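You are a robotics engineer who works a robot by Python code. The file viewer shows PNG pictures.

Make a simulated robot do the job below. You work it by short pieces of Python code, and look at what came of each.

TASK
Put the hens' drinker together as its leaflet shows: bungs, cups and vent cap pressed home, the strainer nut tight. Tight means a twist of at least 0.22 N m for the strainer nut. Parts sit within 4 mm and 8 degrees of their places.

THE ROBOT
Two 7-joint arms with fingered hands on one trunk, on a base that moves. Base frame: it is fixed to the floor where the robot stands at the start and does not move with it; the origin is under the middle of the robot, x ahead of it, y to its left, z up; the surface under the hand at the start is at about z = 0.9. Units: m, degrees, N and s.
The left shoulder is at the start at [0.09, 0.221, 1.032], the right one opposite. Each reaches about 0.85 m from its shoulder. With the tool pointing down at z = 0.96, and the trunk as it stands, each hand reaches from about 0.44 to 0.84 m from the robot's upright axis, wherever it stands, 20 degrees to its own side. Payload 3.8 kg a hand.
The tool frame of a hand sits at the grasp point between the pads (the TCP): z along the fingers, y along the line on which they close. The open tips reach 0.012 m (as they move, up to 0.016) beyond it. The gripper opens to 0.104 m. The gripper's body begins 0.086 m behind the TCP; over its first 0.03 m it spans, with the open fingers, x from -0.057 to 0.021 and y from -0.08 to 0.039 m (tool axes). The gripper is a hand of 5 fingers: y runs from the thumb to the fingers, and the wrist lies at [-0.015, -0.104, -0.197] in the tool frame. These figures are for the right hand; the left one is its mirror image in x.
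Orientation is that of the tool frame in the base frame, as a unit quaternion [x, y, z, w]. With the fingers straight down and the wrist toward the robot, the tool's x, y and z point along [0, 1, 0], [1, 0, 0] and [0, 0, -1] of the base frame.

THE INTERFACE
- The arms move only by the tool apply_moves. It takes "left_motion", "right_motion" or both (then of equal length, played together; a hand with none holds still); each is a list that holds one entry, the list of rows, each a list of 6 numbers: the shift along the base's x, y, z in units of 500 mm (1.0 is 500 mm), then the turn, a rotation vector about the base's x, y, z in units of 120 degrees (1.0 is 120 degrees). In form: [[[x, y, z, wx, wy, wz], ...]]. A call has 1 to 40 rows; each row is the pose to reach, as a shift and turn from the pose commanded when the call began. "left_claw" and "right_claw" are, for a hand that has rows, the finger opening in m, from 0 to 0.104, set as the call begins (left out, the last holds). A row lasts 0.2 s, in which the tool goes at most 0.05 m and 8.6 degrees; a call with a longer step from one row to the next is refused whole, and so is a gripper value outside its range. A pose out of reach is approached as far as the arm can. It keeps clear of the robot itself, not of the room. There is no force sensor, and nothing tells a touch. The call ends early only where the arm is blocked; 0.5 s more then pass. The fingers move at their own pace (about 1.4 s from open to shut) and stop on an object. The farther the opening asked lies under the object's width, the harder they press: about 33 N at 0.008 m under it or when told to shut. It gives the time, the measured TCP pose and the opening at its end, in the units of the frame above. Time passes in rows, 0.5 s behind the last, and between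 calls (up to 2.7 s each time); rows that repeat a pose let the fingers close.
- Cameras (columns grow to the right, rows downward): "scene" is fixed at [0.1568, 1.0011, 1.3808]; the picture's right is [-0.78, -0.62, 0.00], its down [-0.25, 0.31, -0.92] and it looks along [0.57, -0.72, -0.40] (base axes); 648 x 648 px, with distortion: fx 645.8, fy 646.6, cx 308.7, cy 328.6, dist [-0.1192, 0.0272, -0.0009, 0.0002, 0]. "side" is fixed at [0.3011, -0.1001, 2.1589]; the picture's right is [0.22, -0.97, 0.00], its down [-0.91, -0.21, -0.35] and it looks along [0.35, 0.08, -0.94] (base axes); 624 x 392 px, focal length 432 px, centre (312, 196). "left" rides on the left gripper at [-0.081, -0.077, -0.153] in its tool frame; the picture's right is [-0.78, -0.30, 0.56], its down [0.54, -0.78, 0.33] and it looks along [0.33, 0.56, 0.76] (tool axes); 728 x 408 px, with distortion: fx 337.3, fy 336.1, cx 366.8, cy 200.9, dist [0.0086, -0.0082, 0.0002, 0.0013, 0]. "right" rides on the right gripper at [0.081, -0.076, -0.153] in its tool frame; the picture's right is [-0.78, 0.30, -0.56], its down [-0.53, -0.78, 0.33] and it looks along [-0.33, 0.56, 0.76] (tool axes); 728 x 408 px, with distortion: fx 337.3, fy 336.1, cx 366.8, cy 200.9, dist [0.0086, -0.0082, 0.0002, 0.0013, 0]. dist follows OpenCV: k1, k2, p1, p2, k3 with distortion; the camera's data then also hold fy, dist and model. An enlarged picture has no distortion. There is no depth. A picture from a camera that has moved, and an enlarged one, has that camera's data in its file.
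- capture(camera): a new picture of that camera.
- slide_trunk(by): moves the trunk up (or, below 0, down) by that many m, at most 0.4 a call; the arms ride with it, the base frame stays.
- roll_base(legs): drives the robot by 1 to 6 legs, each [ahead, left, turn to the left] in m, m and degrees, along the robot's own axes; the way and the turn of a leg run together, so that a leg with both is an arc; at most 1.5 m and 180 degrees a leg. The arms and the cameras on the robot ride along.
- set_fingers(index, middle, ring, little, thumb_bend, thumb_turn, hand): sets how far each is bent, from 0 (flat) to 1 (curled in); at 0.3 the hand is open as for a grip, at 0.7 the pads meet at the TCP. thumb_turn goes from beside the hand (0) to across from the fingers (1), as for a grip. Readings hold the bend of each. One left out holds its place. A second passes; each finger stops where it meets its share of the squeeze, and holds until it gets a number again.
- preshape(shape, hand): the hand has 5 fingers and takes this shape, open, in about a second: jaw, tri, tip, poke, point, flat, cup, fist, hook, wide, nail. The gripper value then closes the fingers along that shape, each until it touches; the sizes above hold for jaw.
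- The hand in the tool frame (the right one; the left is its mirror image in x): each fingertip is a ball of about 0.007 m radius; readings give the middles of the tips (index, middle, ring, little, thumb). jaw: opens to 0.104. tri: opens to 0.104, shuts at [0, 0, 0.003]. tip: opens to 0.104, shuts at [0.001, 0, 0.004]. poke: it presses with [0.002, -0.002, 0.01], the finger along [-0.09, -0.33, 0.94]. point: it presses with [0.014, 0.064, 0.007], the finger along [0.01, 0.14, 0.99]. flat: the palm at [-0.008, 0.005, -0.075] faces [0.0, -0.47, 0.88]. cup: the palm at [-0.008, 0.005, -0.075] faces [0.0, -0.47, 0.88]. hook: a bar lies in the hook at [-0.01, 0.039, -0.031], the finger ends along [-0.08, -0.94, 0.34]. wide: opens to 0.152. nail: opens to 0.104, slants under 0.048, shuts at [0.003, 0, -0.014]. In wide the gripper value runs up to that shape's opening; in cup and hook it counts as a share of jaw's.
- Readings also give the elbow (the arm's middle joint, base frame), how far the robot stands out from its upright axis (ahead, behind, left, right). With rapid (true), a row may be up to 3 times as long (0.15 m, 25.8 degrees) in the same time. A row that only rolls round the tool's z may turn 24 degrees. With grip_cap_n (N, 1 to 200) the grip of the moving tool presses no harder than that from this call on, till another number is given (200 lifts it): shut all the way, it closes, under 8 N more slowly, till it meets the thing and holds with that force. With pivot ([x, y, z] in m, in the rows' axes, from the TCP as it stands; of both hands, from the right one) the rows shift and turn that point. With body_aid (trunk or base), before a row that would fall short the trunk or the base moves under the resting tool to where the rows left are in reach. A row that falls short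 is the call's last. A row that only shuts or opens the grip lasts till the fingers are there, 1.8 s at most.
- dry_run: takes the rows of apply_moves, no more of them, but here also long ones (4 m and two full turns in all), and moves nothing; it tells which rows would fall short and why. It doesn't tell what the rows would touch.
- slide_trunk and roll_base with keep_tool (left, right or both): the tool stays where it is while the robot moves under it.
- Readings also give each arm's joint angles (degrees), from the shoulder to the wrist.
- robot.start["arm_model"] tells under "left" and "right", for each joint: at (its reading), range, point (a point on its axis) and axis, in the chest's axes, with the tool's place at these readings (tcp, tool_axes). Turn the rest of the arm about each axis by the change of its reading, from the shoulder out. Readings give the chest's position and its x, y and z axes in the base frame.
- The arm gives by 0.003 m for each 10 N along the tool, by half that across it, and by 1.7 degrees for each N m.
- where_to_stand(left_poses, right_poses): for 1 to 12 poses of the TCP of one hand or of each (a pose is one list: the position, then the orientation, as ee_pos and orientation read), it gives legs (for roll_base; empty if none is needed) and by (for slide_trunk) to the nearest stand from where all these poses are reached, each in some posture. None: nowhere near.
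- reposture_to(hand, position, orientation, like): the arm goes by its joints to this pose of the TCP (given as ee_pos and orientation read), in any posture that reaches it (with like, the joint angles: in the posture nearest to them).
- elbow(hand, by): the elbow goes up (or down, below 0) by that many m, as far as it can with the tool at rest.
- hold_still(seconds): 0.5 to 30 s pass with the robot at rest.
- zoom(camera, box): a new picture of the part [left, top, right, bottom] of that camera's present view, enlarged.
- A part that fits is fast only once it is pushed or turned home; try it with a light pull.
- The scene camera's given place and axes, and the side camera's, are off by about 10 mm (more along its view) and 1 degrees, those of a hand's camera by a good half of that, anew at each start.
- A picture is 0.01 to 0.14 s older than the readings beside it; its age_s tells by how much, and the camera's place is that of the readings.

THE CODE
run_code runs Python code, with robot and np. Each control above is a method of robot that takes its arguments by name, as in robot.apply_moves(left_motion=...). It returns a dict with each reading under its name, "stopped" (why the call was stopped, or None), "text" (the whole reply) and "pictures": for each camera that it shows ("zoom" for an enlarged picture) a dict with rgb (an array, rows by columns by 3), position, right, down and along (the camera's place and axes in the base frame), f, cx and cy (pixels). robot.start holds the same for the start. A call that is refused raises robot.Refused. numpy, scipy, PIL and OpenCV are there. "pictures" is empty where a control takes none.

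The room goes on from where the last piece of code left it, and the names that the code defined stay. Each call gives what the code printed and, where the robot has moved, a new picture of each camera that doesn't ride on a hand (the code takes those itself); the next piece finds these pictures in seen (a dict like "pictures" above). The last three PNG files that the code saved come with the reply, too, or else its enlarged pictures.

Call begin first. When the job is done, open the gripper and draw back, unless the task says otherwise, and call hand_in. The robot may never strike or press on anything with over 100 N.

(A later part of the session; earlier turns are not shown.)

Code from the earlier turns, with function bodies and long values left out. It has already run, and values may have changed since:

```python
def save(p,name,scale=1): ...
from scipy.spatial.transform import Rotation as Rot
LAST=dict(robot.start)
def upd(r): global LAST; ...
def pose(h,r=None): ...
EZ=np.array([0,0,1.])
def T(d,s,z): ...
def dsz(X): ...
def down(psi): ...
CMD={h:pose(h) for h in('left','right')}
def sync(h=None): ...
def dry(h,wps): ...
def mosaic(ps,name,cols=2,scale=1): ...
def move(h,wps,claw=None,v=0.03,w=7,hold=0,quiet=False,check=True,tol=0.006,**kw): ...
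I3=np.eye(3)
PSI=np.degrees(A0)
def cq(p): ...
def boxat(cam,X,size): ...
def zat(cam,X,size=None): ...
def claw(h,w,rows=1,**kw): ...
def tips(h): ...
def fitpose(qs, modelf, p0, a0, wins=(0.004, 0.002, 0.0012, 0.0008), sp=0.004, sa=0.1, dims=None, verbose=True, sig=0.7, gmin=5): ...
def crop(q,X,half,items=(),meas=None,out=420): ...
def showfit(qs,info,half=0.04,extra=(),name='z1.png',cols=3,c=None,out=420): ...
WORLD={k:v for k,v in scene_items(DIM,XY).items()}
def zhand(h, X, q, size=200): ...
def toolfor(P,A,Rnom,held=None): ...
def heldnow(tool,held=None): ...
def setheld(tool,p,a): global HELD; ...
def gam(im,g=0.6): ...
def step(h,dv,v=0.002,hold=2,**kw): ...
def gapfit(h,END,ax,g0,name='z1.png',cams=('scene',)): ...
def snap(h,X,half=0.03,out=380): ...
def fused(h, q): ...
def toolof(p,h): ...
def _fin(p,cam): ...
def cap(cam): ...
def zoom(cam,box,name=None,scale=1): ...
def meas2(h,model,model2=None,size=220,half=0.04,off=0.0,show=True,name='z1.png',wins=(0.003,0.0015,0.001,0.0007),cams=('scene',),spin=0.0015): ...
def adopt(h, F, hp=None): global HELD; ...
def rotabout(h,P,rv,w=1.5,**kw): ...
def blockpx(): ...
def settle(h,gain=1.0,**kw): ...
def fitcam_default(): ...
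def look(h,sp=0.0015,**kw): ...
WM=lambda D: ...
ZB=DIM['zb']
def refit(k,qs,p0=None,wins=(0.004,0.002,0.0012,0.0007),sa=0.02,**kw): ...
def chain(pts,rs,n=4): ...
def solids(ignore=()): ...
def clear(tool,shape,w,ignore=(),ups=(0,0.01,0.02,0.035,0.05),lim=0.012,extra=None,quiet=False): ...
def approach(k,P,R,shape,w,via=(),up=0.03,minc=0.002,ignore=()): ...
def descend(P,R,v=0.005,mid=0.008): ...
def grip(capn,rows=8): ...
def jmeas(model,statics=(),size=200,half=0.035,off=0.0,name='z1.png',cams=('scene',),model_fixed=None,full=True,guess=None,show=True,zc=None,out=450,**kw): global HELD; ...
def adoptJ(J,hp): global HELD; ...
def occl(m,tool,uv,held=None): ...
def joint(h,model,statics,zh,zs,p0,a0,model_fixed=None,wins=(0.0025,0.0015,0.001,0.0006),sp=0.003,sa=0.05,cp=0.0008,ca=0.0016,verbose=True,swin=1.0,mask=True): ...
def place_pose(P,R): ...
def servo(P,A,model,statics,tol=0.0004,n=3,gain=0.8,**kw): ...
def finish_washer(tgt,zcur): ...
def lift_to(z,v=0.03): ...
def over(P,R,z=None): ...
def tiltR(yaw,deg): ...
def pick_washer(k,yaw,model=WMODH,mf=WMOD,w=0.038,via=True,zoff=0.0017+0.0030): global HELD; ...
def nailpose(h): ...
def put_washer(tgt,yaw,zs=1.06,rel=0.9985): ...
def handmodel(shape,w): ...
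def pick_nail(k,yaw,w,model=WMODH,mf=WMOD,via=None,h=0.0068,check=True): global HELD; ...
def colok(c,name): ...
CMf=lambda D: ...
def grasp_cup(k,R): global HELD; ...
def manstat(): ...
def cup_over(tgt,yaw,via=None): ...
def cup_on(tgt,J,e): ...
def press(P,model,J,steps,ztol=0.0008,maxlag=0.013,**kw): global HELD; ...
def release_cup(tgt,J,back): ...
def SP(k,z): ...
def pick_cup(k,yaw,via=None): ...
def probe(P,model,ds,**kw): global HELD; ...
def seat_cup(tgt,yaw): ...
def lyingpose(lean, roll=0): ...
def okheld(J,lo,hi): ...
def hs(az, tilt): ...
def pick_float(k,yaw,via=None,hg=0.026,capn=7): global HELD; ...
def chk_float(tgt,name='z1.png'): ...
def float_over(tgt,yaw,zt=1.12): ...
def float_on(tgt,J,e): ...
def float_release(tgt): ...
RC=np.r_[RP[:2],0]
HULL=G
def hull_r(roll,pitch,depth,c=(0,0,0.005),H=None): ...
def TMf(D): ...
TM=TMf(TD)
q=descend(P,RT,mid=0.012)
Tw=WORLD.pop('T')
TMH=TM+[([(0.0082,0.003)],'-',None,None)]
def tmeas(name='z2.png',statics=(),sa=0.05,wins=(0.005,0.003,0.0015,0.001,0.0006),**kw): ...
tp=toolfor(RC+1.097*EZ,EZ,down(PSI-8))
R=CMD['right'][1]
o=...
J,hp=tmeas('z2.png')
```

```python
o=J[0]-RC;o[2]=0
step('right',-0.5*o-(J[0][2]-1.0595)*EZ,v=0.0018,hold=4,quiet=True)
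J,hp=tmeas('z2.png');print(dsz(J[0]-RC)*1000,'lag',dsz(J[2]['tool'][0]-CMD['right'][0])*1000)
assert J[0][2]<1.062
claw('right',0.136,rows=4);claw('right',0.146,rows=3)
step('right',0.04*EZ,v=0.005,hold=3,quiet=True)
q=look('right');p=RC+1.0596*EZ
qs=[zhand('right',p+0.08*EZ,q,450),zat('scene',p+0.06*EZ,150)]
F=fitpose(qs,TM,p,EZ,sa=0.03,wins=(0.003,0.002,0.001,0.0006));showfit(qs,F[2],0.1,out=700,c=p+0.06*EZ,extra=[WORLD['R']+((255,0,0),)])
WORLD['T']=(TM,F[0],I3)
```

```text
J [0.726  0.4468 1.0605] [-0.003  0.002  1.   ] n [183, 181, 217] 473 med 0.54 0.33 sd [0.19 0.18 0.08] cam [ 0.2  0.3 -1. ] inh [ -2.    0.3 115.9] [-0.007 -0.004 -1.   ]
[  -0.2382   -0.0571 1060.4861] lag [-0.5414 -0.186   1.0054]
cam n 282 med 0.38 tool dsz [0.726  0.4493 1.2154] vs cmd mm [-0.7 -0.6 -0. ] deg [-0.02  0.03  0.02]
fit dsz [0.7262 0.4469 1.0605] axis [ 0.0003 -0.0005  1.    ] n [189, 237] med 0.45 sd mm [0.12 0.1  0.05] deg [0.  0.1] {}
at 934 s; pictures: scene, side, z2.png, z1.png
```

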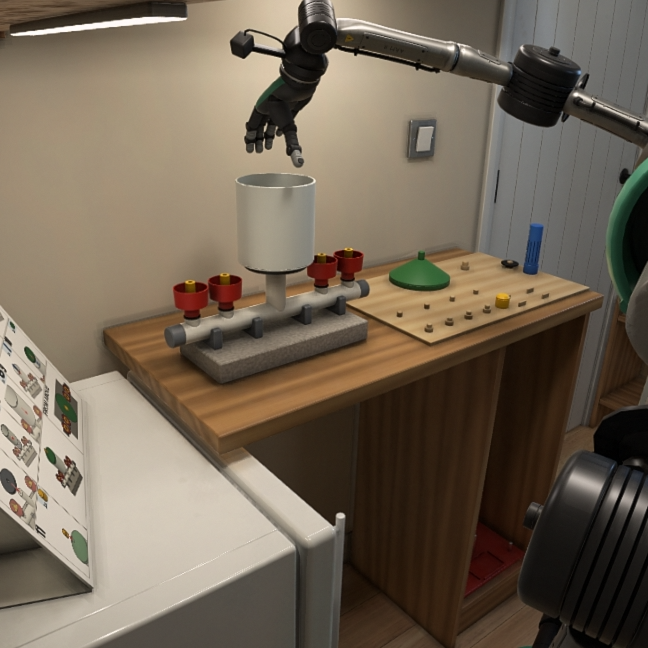

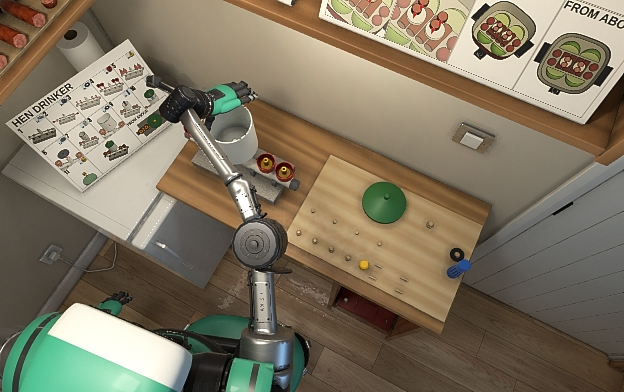

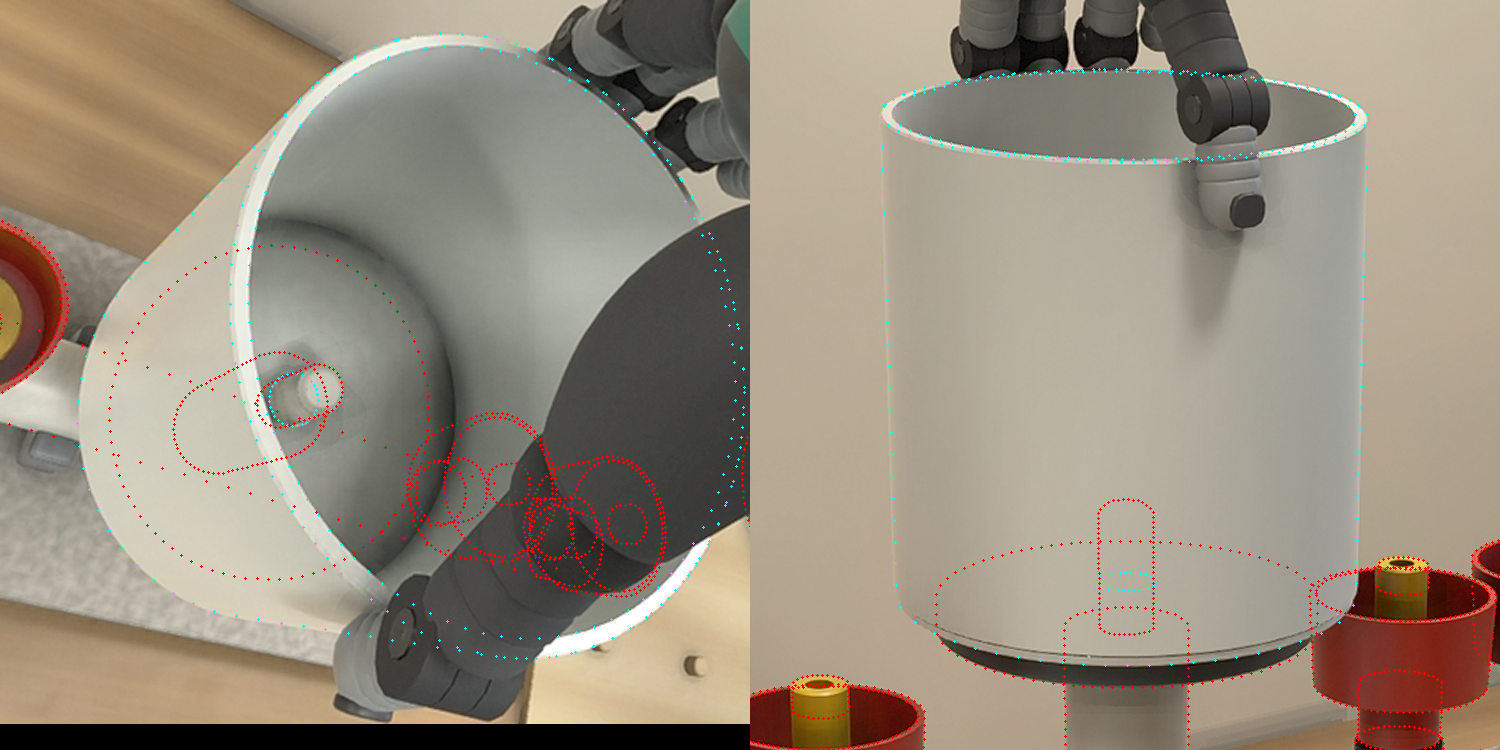

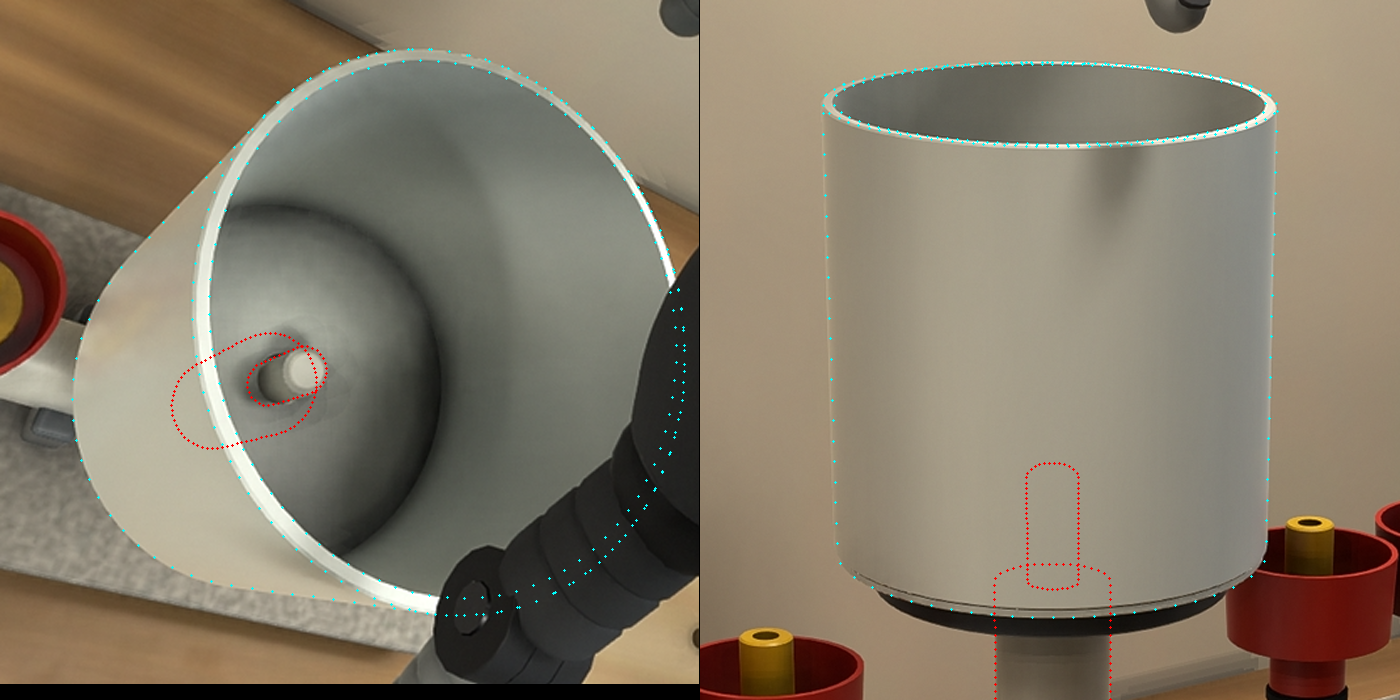

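```python
W=WORLD['W5'][1];N=WORLD['N'][1]
def hull_clear(tool,c,r,ztop,ups=(0,0.01,0.02,0.04,0.07)):
    X=tool[0]+tool[1].apply(HULL[::3]);dr=np.hypot(X[:,0]-c[0],X[:,1]-c[1])-r;dz=X[:,2]-ztop
    return round(float(np.where((dr>0)&(dz>0),np.hypot(dr,dz),np.maximum(dr,dz)).min())*1000,1)
def leanR(yaw,pitch,roll): return down(PSI+yaw)*Rot.from_rotvec(np.radians([pitch,roll,0]))
move('right',[lift_to(1.24),(T(0.70,0.25,1.24),down(PSI-15)),(T(0.72,0.0,1.15),down(PSI-25))],v=0.03,hold=1)
upd(robot.preshape(shape='tip',hand='right'));claw('right',0.056,rows=4);print((tips('right')*1000).round(1).tolist())
for yaw in (40,20,0,-20,-30,-40,-50,-60,-80,-100,-120):
    R=leanR(yaw,-0.9,-6);P=W+0.00175*EZ-R.apply([0,0,0.0034])
    print(yaw,hull_clear((P,R),N,0.015,ZB+0.115),clear((P,R),'tip',0.056,['W5'],lim=0.03),dry('right',[over(P,R,1.1),(P,R)])[:90].replace('\n',' | '))
```

```text
right dsz [ 0.7187 -0.0014  1.1509] err mm [-1.6 -1.   0.9] deg [-0.05  0.1   0.35] w 0.1445 q [112.0, 78.6, -94.9, 107.9, -117.6, 90.8, -109.4]
[[-0.2, 34.5, 4.1], [-9.3, -3.9, -47.8], [-25.0, -7.0, -55.6], [-37.1, -7.7, -61.6], [-0.5, -36.4, 2.1]]
40 -10.7 {'N': (-12.5, 'thumb')} right hand would fall short: row 1, 2 (row 1: joint 7 at its end (1 is at the shoulder); s
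20 -14.4 {'N': (-19.0, 'thumb')} right hand would fall short: row 1, 2 (row 1: joint 7 at its end (1 is at the shoulder); s
0 -6.1 {'N': (-9.9, 'thumb')} right hand would fall short: row 1, 2 (row 1: joint 7 at its end (1 is at the shoulder); s
-20 -3.7 {'N': (4.0, 'palm')} every row is in reach | right fingertips at the last pose, as now bent (base frame): [[0.703
-30 -3.7 {'N': (3.0, 'palm')} every row is in reach | right fingertips at the last pose, as now bent (base frame): [[0.699
-40 -4.0 {'N': (1.4, 'palm')} every row is in reach | right fingertips at the last pose, as now bent (base frame): [[0.694
-50 -4.5 {'N': (0.5, 'little')} every row is in reach | right fingertips at the last pose, as now bent (base frame): [[0.689
-60 -5.0 {'N': (-3.0, 'little')} every row is in reach | right fingertips at the last pose, as now bent (base frame): [[0.683
-80 -6.2 {'N': (-3.6, 'palm')} every row is in reach | right fingertips at the last pose, as now bent (base frame): [[0.671
-100 -12.5 {'N': (-9.3, 'palm')} every row is in reach | right fingertips at the last pose, as now bent (base frame): [[0.659
-120 -7.3 {'N': (-12.1, 'palm')} right hand would fall short: row 1, 2 (row 1: the arm is stretched; short by 0.02 m and 7.
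at 941 s; pictures: scene, side
```

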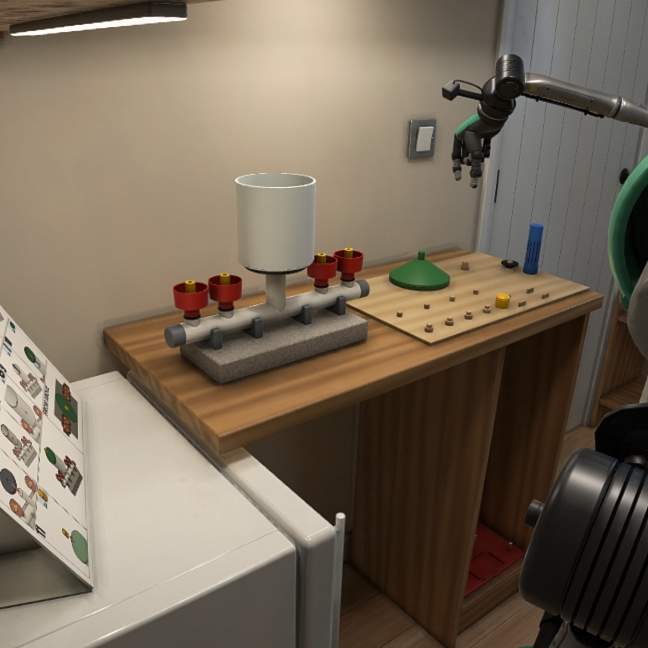

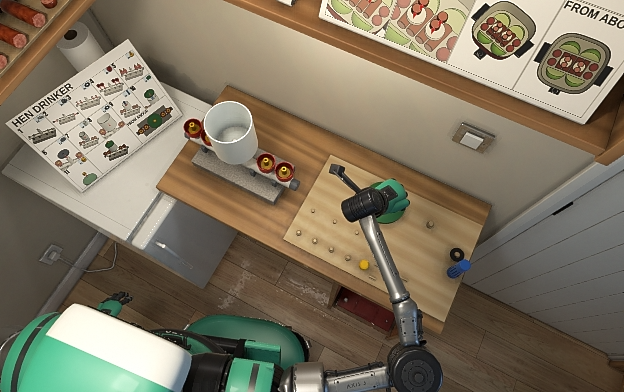

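```python
upd(robot.preshape(shape='tri',hand='right'));claw('right',0.050,rows=4,grip_cap_n=10)
NM=WORLD['N'][0];RN=down(PSI-25);HG=0.097
P=N+(HG+0.0036)*EZ
print(clear((P,RN),'tri',0.05,['N'],lim=0.03))
move('right',[over(P,RN,1.13),(P+0.06*EZ,RN)],v=0.025,hold=1,quiet=True);move('right',(P+0.04*EZ,RN),v=0.006,hold=3,quiet=True);q=settle('right')
qs=[zhand('right',N+0.07*EZ,q,300),zat('scene',N+0.06*EZ),zat('side',N+0.06*EZ)]
F=refit('N',qs[:2],sp=np.array([0.002,0.002,0.0002]),sa=0.003,wins=(0.002,0.001,0.0006))
mosaic([gam(crop(z,N+0.06*EZ,0.075,[WORLD['N']],None,640),0.7) for z in qs],'a.png',cols=3)
mosaic([gam(crop(zhand('right',N+0.11*EZ,q,130),N+0.11*EZ,0.025,[],None,640),0.7),gam(crop(zhand('right',W,q,130),W,0.03,[WORLD['W5']],None,640),0.6)],'b.png',cols=2)
```

```text
{}
cam n 103 med 0.24 tool dsz [ 0.7136 -0.269   1.0512] vs cmd mm [-1.5 -1.3  1.5] deg [-0.17  0.1   0.22]
fit dsz [ 0.7152 -0.2677  0.9092] axis [-0.0015  0.0001  1.    ] n [108, 137] med 0.5 sd mm [0.09 0.13 0.1 ] deg [0.1 0.1] {}
N moved [0.  0.  0.1]
at 948 s; pictures: scene, side, a.png, b.png
```

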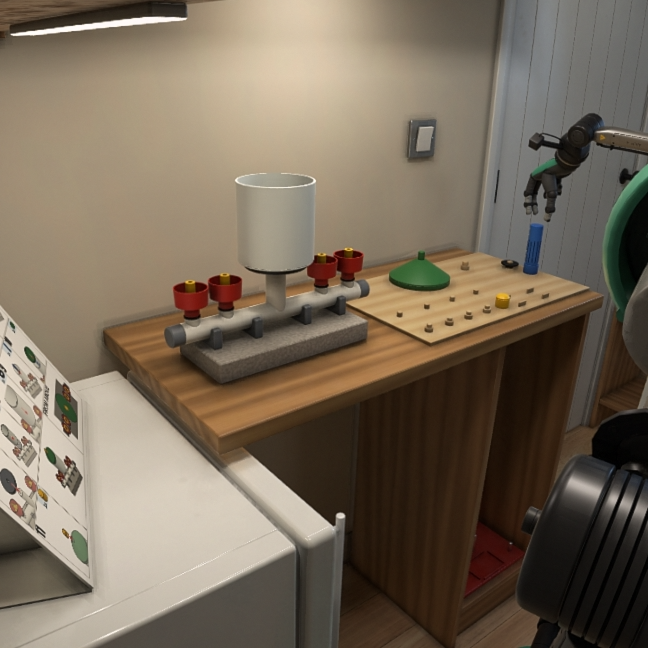

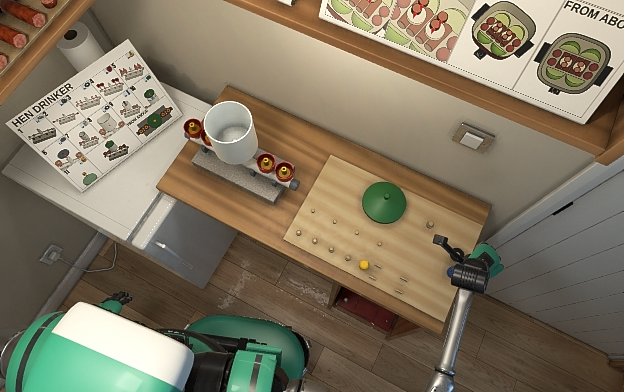

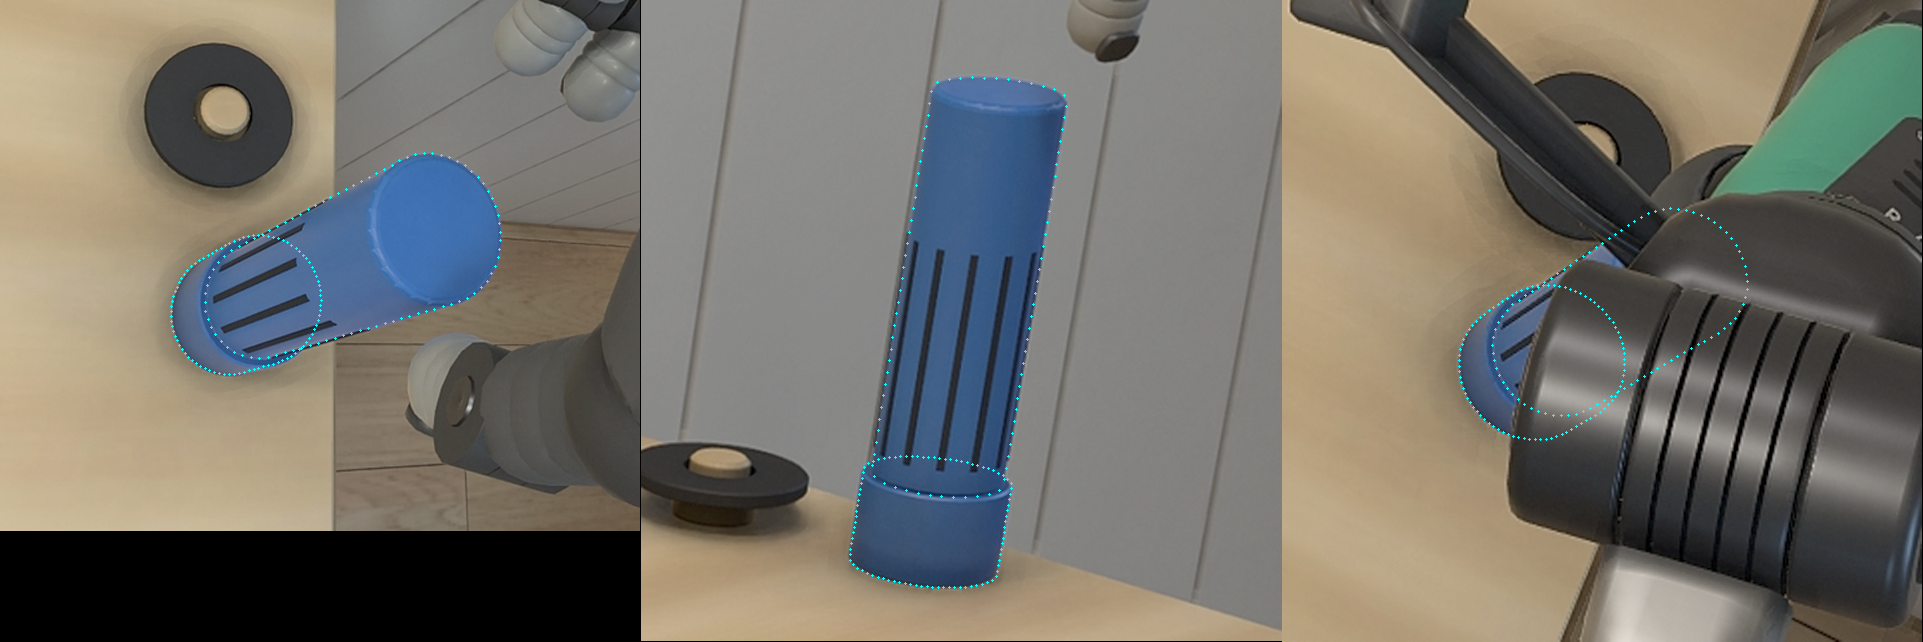

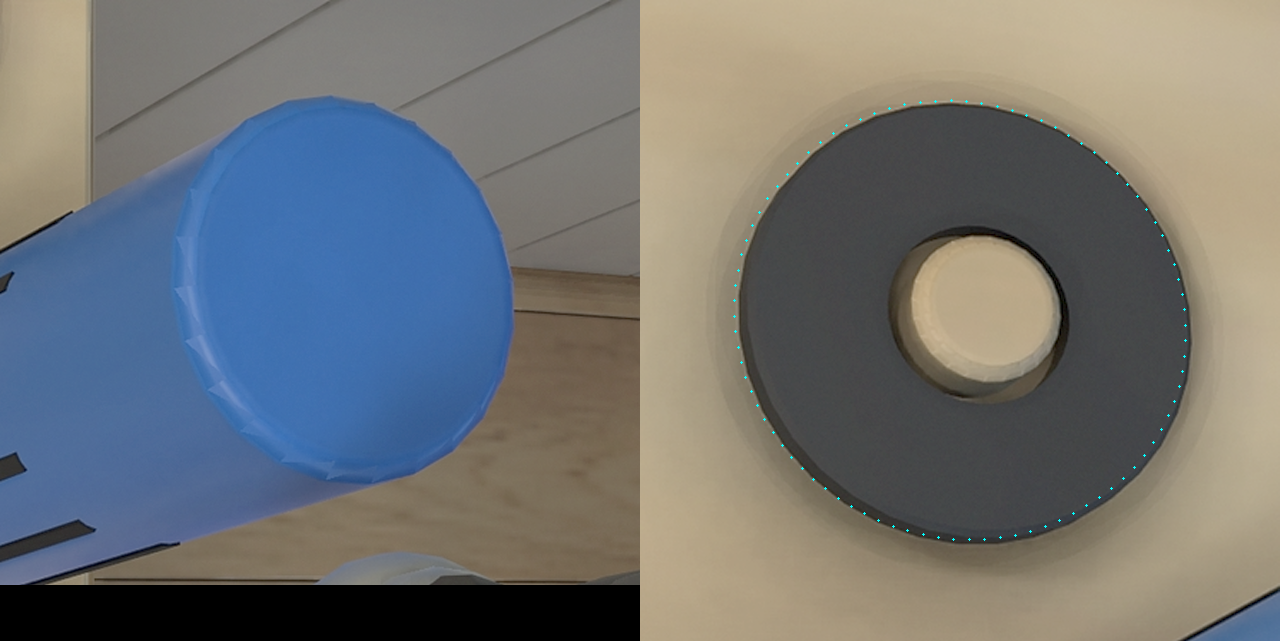

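```python
N=WORLD['N'][1];P=N+(HG+0.0036)*EZ
q=descend(P,RN,mid=0.008)
grip(10,rows=8);WORLD.pop('N');setheld(q['tool'],N,EZ)
step('right',0.012*EZ,v=0.002,hold=0,quiet=True);step('right',0.02*EZ,v=0.004,hold=4,quiet=True)
NK=dict(model_fixed=NM,off=0.055,zc=0.06,half=0.075,size=300,out=600)
J,hp=jmeas(NM,sa=0.05,name='z1.png',wins=(0.005,0.003,0.0015,0.001,0.0006),**NK);adoptJ(J,hp);print(LAST['right_gripper_width'])
```

```text
cam n 120 med 0.29 tool dsz [ 0.7149 -0.2677  1.0169] vs cmd mm [-0.2  0.  -0.9] deg [-0.15  0.01  0.23]
cam n 121 med 0.25 tool dsz [ 0.7151 -0.2678  1.0102] vs cmd mm [-0.1 -0.1  0.3] deg [-0.12  0.04 -0.27]
at grasp, off mm [-0.1 -0.1  0.3]
width 0.0212 [[9.4, 15.9, 3.8], [-9.7, 17.0, 3.6], [-0.2, -20.9, 3.0]]
in hand mm [  0.3   0.  100.9] [-0.002  0.    -1.   ]
J [ 0.7115 -0.2714  0.9412] [0.025 0.045 0.999] n [97, 89, 128] 139 med 0.58 0.27 sd [0.12 0.22 0.18] cam [0.5 0.7 0.6] inh [-4.5 -1.7 99.7] [ 0.05   0.004 -0.999]
0.0205
at 958 s; pictures: scene, side, z1.png
```

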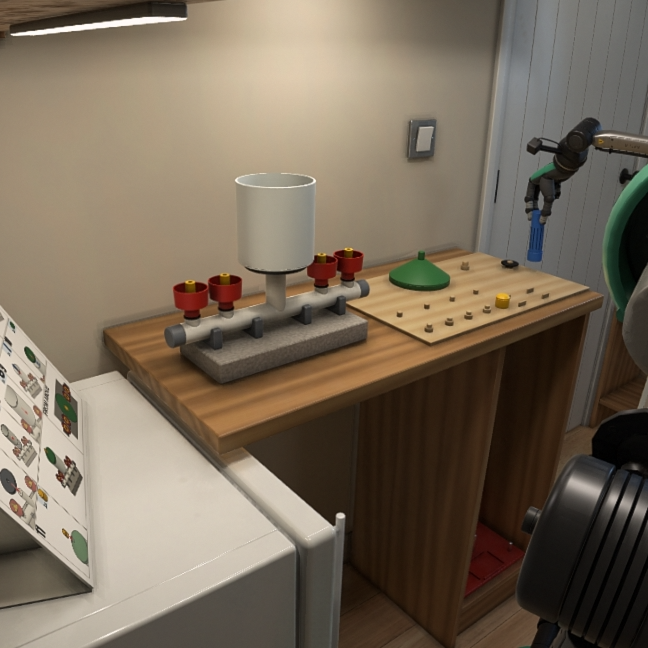

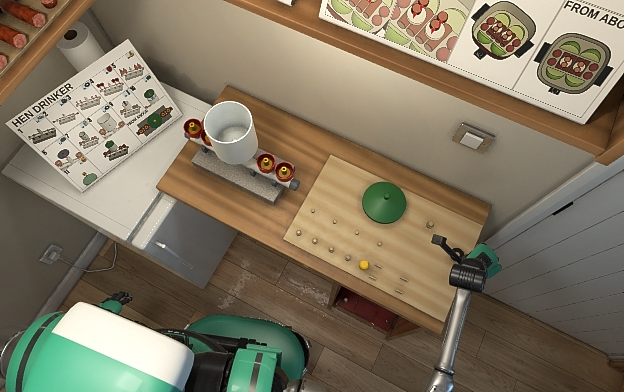

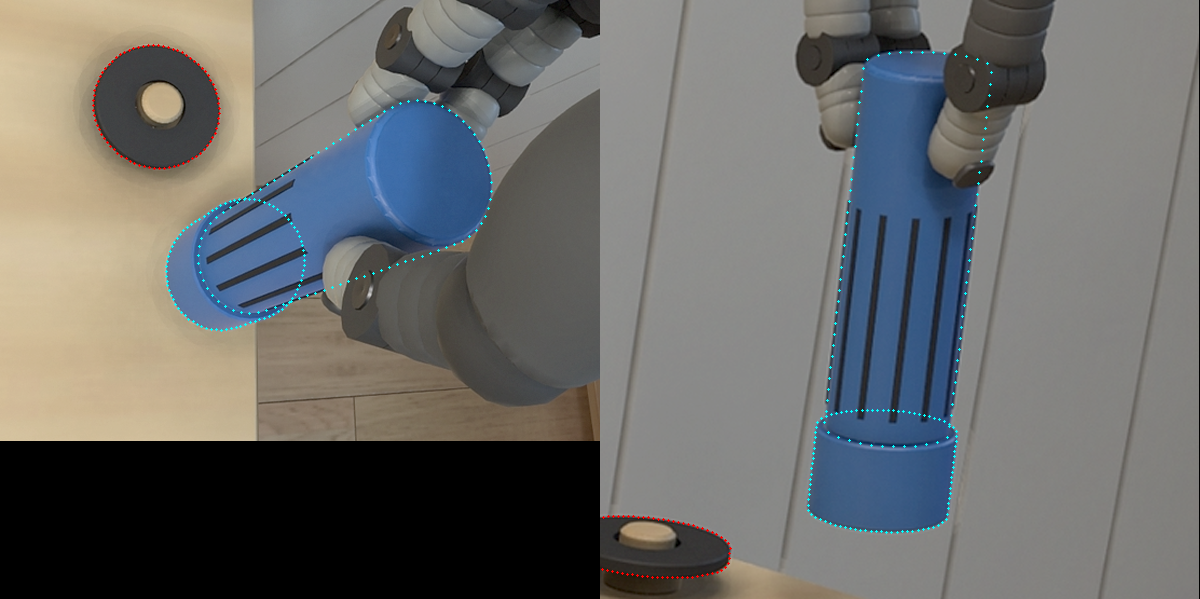

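```python
N2=T(0.775,0.135,ZB);R=CMD['right'][1];tp=toolfor(N2+0.010*EZ,EZ,down(PSI-15))
move('right',[(T(0.712,-0.24,1.065),R),(T(0.70,0.06,1.065),tp[1]),(tp[0]+0.03*EZ,tp[1])],v=0.016,w=3,hold=1);assert LAST['right_gripper_width']>0.015
move('right',tp,v=0.004,hold=4,quiet=True)
J,hp=jmeas(NM,sa=0.05,name='z1.png',wins=(0.006,0.003,0.0015,0.001,0.0006),**NK);adoptJ(J,hp)
tp=toolfor(N2+0.003*EZ,EZ,down(PSI-15));move('right',tp,v=0.002,w=1,hold=3,quiet=True)
J,hp=jmeas(NM,sa=0.05,name='z2.png',wins=(0.004,0.002,0.001,0.0006),**NK);adoptJ(J,hp)
```

```text
right dsz [0.7774 0.1349 1.0495] err mm [1.4 0.3 0.6] deg [ 0.19 -0.07  0.04] w 0.0211 q [98.7, 58.8, -96.1, 95.5, -122.6, 75.4, -102.2]
J [0.7777 0.1418 0.9198] [-0.023 -0.062  0.998] n [59, 52, 105] 61 med 0.57 0.36 sd [0.22 0.32 0.21] cam [ 1.1 -0.1  1. ] inh [ 1.3 -0.9 99.8] [-0.012 -0.004 -1.   ]
J [0.7759 0.135  0.9125] [ 0.001 -0.002  1.   ] n [64, 54, 99] 49 med 0.45 0.3 sd [0.22 0.32 0.21] cam [1.2 0.9 0.3] inh [  1.5  -0.8 100.3] [-0.016 -0.003 -1.   ]
at 969 s; pictures: scene, side, z1.png, z2.png
```

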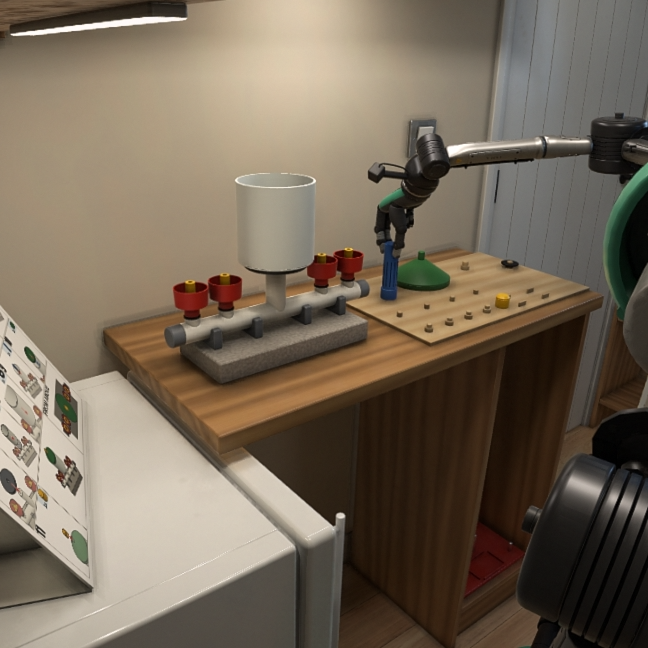

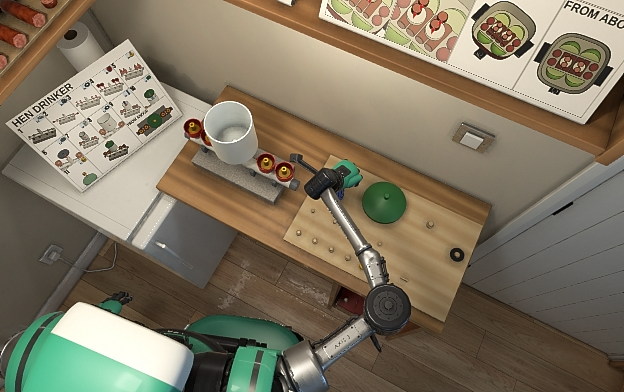

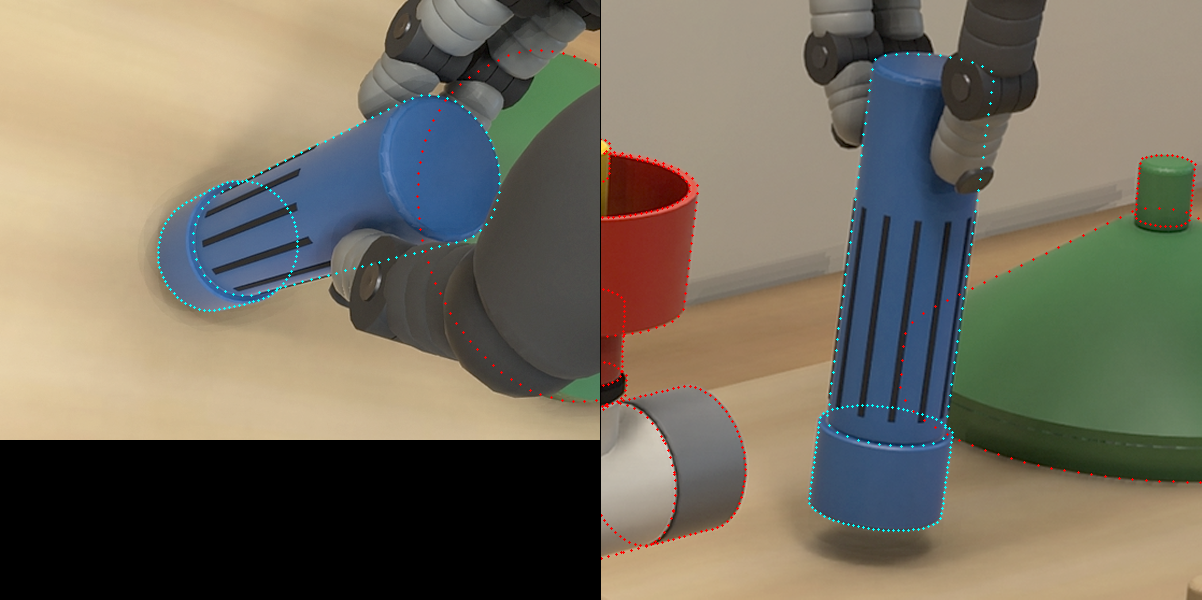

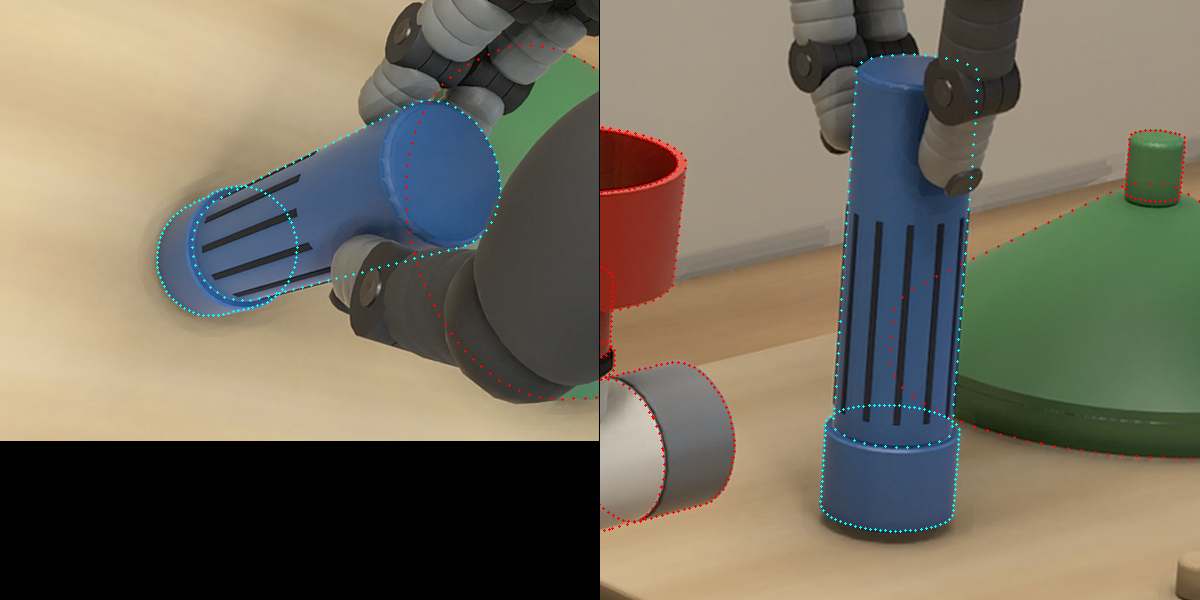

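```python
step('right',-(J[0][2]-ZB+0.0005)*EZ,v=0.0012,hold=3,quiet=True)
claw('right',0.050,rows=6)
step('right',0.045*EZ,v=0.006,hold=3,quiet=True)
WORLD['N']=(NM,np.r_[J[0][:2],ZB],I3);q=look('right');N=WORLD['N'][1]
qs=[zhand('right',N+0.07*EZ,q,300),zat('scene',N+0.06*EZ)]
F=refit('N',qs,sp=np.array([0.002,0.002,0.0002]),sa=0.01,wins=(0.003,0.002,0.001,0.0006))
move('right',[lift_to(1.10)],v=0.02,quiet=True)
upd(robot.preshape(shape='tip',hand='right'));claw('right',0.042,rows=6)
# rehearsal reach
for yaw in (10,-5,-20):
    R=leanR(yaw,2.5,-7);P=RC+1.080*EZ-R.apply([0,0,0.005])
    print(yaw,dry('right',[lift_to(1.24),over(P,R,1.24),(P,R)])[:100].replace('\n',' | '))
print([ (d,hull_r(-7,2.5,d)) for d in (0.1,0.105,0.11,0.112,0.115)])
```

```text
cam n 138 med 0.39 tool dsz [0.7763 0.1349 1.053 ] vs cmd mm [-0.8  0.3 -0.8] deg [-0.04 -0.12 -0.01]
fit dsz [0.776  0.1344 0.9091] axis [-0.0018  0.0023  1.    ] n [61, 106] med 0.29 sd mm [0.11 0.16 0.1 ] deg [0.1 0.1] {}
N moved [ 0.1 -0.5 -0. ]
10 every row is in reach | right fingertips at the last pose, as now bent (base frame): [[0.845, 0.24, 1.
-5 right hand would fall short: row 2 (row 2: the arm is stretched; short by 0.006 m and 0.0 degrees; a
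-20 right hand would fall short: row 2, 3 (row 2: the arm is stretched; short by 0.038 m and 1.0 degrees
[(0.1, (np.float64(53.77183699625179), array([ -8.,  52., -34.]))), (0.105, (np.float64(53.77183699625179), array([ -8.,  52., -34.]))), (0.11, (np.float64(53.77183699625179), array([ -8.,  52., -34.]))), (0.112, (np.float64(53.77183699625179), array([ -8.,  52., -34.]))), (0.115, (np.float64(56.60012405187838), array([  -6.,  -61., -107.])))]
at 979 s; pictures: scene, side, 1789_zoom.png, 1790_zoom.png
```

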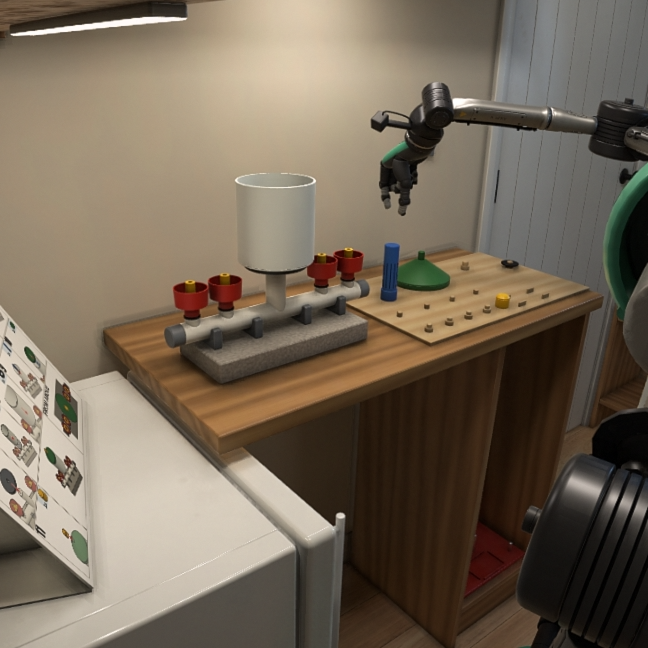

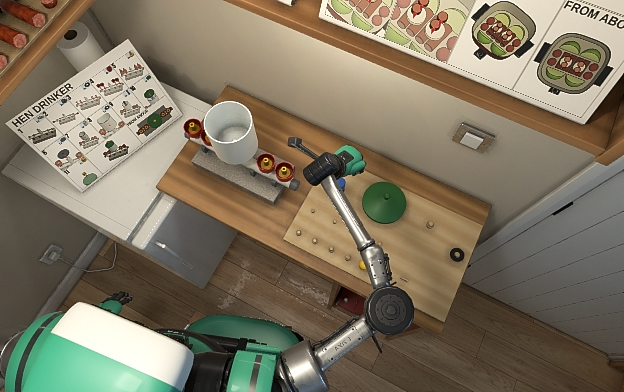

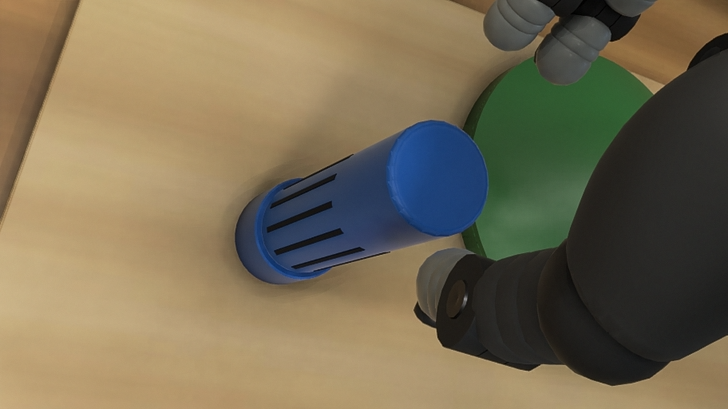

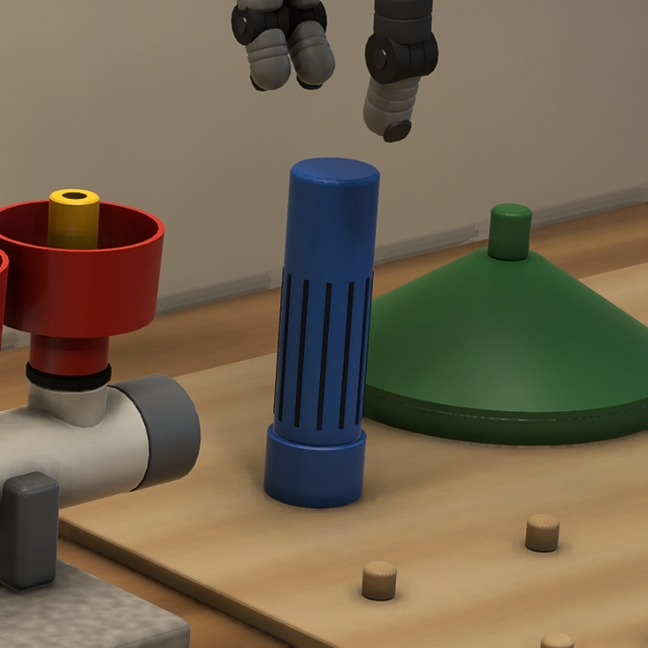

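```python
r=upd(robot.slide_trunk(by=0.08));sync();print([l for l in r['text'].split('\n') if 'trunk' in l or 'chest' in l],dsz(pose('right')[0]),dsz(pose('left')[0]))
for yaw in (20,10,-5):
    R=leanR(yaw,2.5,-7);P=RC+1.080*EZ-R.apply([0,0,0.005])
    print(yaw,dry('right',[lift_to(1.23),over(P,R,1.23),(P,R)])[:100].replace('\n',' | '))
for yaw in (0,-10,-20,-30):
    R=leanR(yaw,-0.9,-6);P=W+0.00175*EZ-R.apply([0,0,0.0034])
    print(yaw,clear((P,R),'tip',0.056,['W5'],lim=0.03),dry('right',[over(P,R,1.1),(P,R)])[:90].replace('\n',' | '))
```

```text
['trunk travel left (down, up): [-0.391, 0.065]', 'chest position: [0.1493, 0.1973, 1.3223]', 'chest axes: [[0.996, 0.0885, -0.0122], [-0.0885, 0.9961, 0.0], [0.0121, 0.0011, 0.9999]]'] [0.7775 0.1351 1.1785] [0.1437 0.6325 0.7011]
20 every row is in reach | right fingertips at the last pose, as now bent (base frame): [[0.844, 0.245, 1
10 every row is in reach | right fingertips at the last pose, as now bent (base frame): [[0.844, 0.24, 1.
-5 every row is in reach | right fingertips at the last pose, as now bent (base frame): [[0.843, 0.233, 1
0 {} right hand would fall short: row 1, 2 (row 1: joint 7 at its end (1 is at the shoulder); s
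-10 {} every row is in reach | right fingertips at the last pose, as now bent (base frame): [[0.7, 
-20 {} every row is in reach | right fingertips at the last pose, as now bent (base frame): [[0.697
-30 {} every row is in reach | right fingertips at the last pose, as now bent (base frame): [[0.694
at 981 s; pictures: scene, side
```

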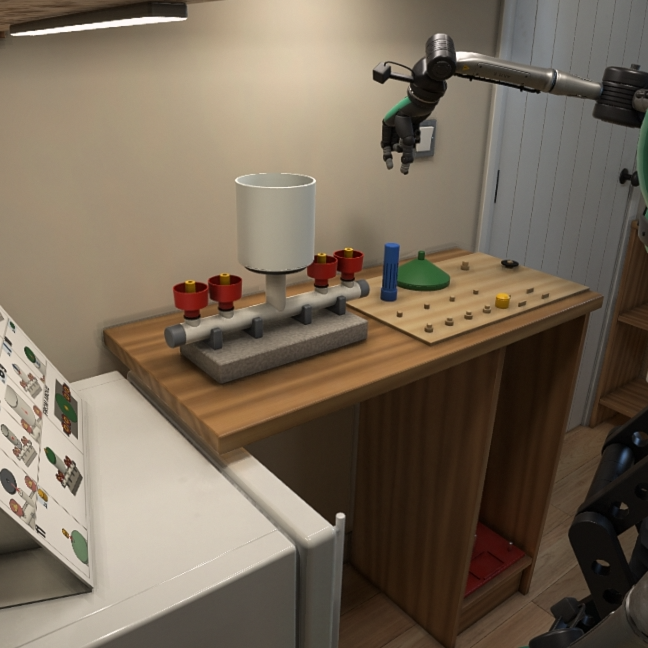

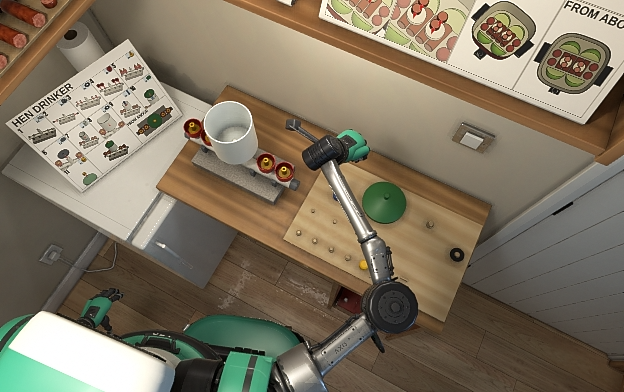

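```python
RW=leanR(5,2.5,-7);c0=np.array([0,0,0.005])
def tool_at(z,R=None,c=None):
    R=R or RW;return RC+z*EZ-R.apply(c0 if c is None else c),R
def tankchk():
    z=zat('scene',WORLD['T'][1]+0.09*EZ,170)
    F=fitpose([z],TM,WORLD['T'][1],EZ,sp=0.0005,sa=0.03,wins=(0.003,0.0015,0.001,0.0006),verbose=False)
    return z,(dsz(F[0]+0.13*F[1]-WORLD['T'][1]-0.13*EZ)*1000).round(1)
move('right',[lift_to(1.235),over(*tool_at(1.23),1.235)],v=0.025,hold=1);move('right',tool_at(1.21),v=0.005,hold=3,quiet=True);q=settle('right')
ims=[]
for z in (1.165,1.125,1.10,1.088,1.079):
    move('right',tool_at(z),v=0.004 if z>1.11 else 0.002,hold=3,quiet=True,tol=0.004);q=look('right',verbose=False)
    off=dsz(q['tool'][0]-CMD['right'][0])*1000;zz,tk=tankchk();print(z,'off',off.round(1),'rim shift',tk)
    if z in(1.125,1.079): ims+=[gam(zz['rgb'],0.7)];save(q,'b.png',1.5)
    if np.abs(tk[:2]).max()>1.5 or np.linalg.norm(off)>3: break
    CMD['right']=q['tool']
mosaic(ims,'a.png',cols=2)
```

```text
right dsz [0.7247 0.4464 1.2367] err mm [-1.9 -0.6  1.7] deg [ 0.32 -0.3  -0.04] w 0.0415 q [100.1, -2.1, -82.7, 41.1, -121.5, 87.6, -125.8]
cam n 559 med 0.36 tool dsz [0.7257 0.4471 1.2158] vs cmd mm [-0.7 -0.4  0.8] deg [ 0.28 -0.15  0.  ]
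1.165 off [-0.4 -1.3  0.1] rim shift [-0.2  0.   0. ]
1.125 off [ 0.3  0.9 -0.1] rim shift [-0.2  0.1  0. ]
1.1 off [ 1.1 -0.8 -0.4] rim shift [ 0.   0.1 -0. ]
1.088 off [-1.1  0.5  0.1] rim shift [-0.   0.1 -0. ]
1.079 off [-0.1  0.2  0.3] rim shift [-0.1  0.  -0. ]
at 999 s; pictures: scene, side, b.png, a.png
```

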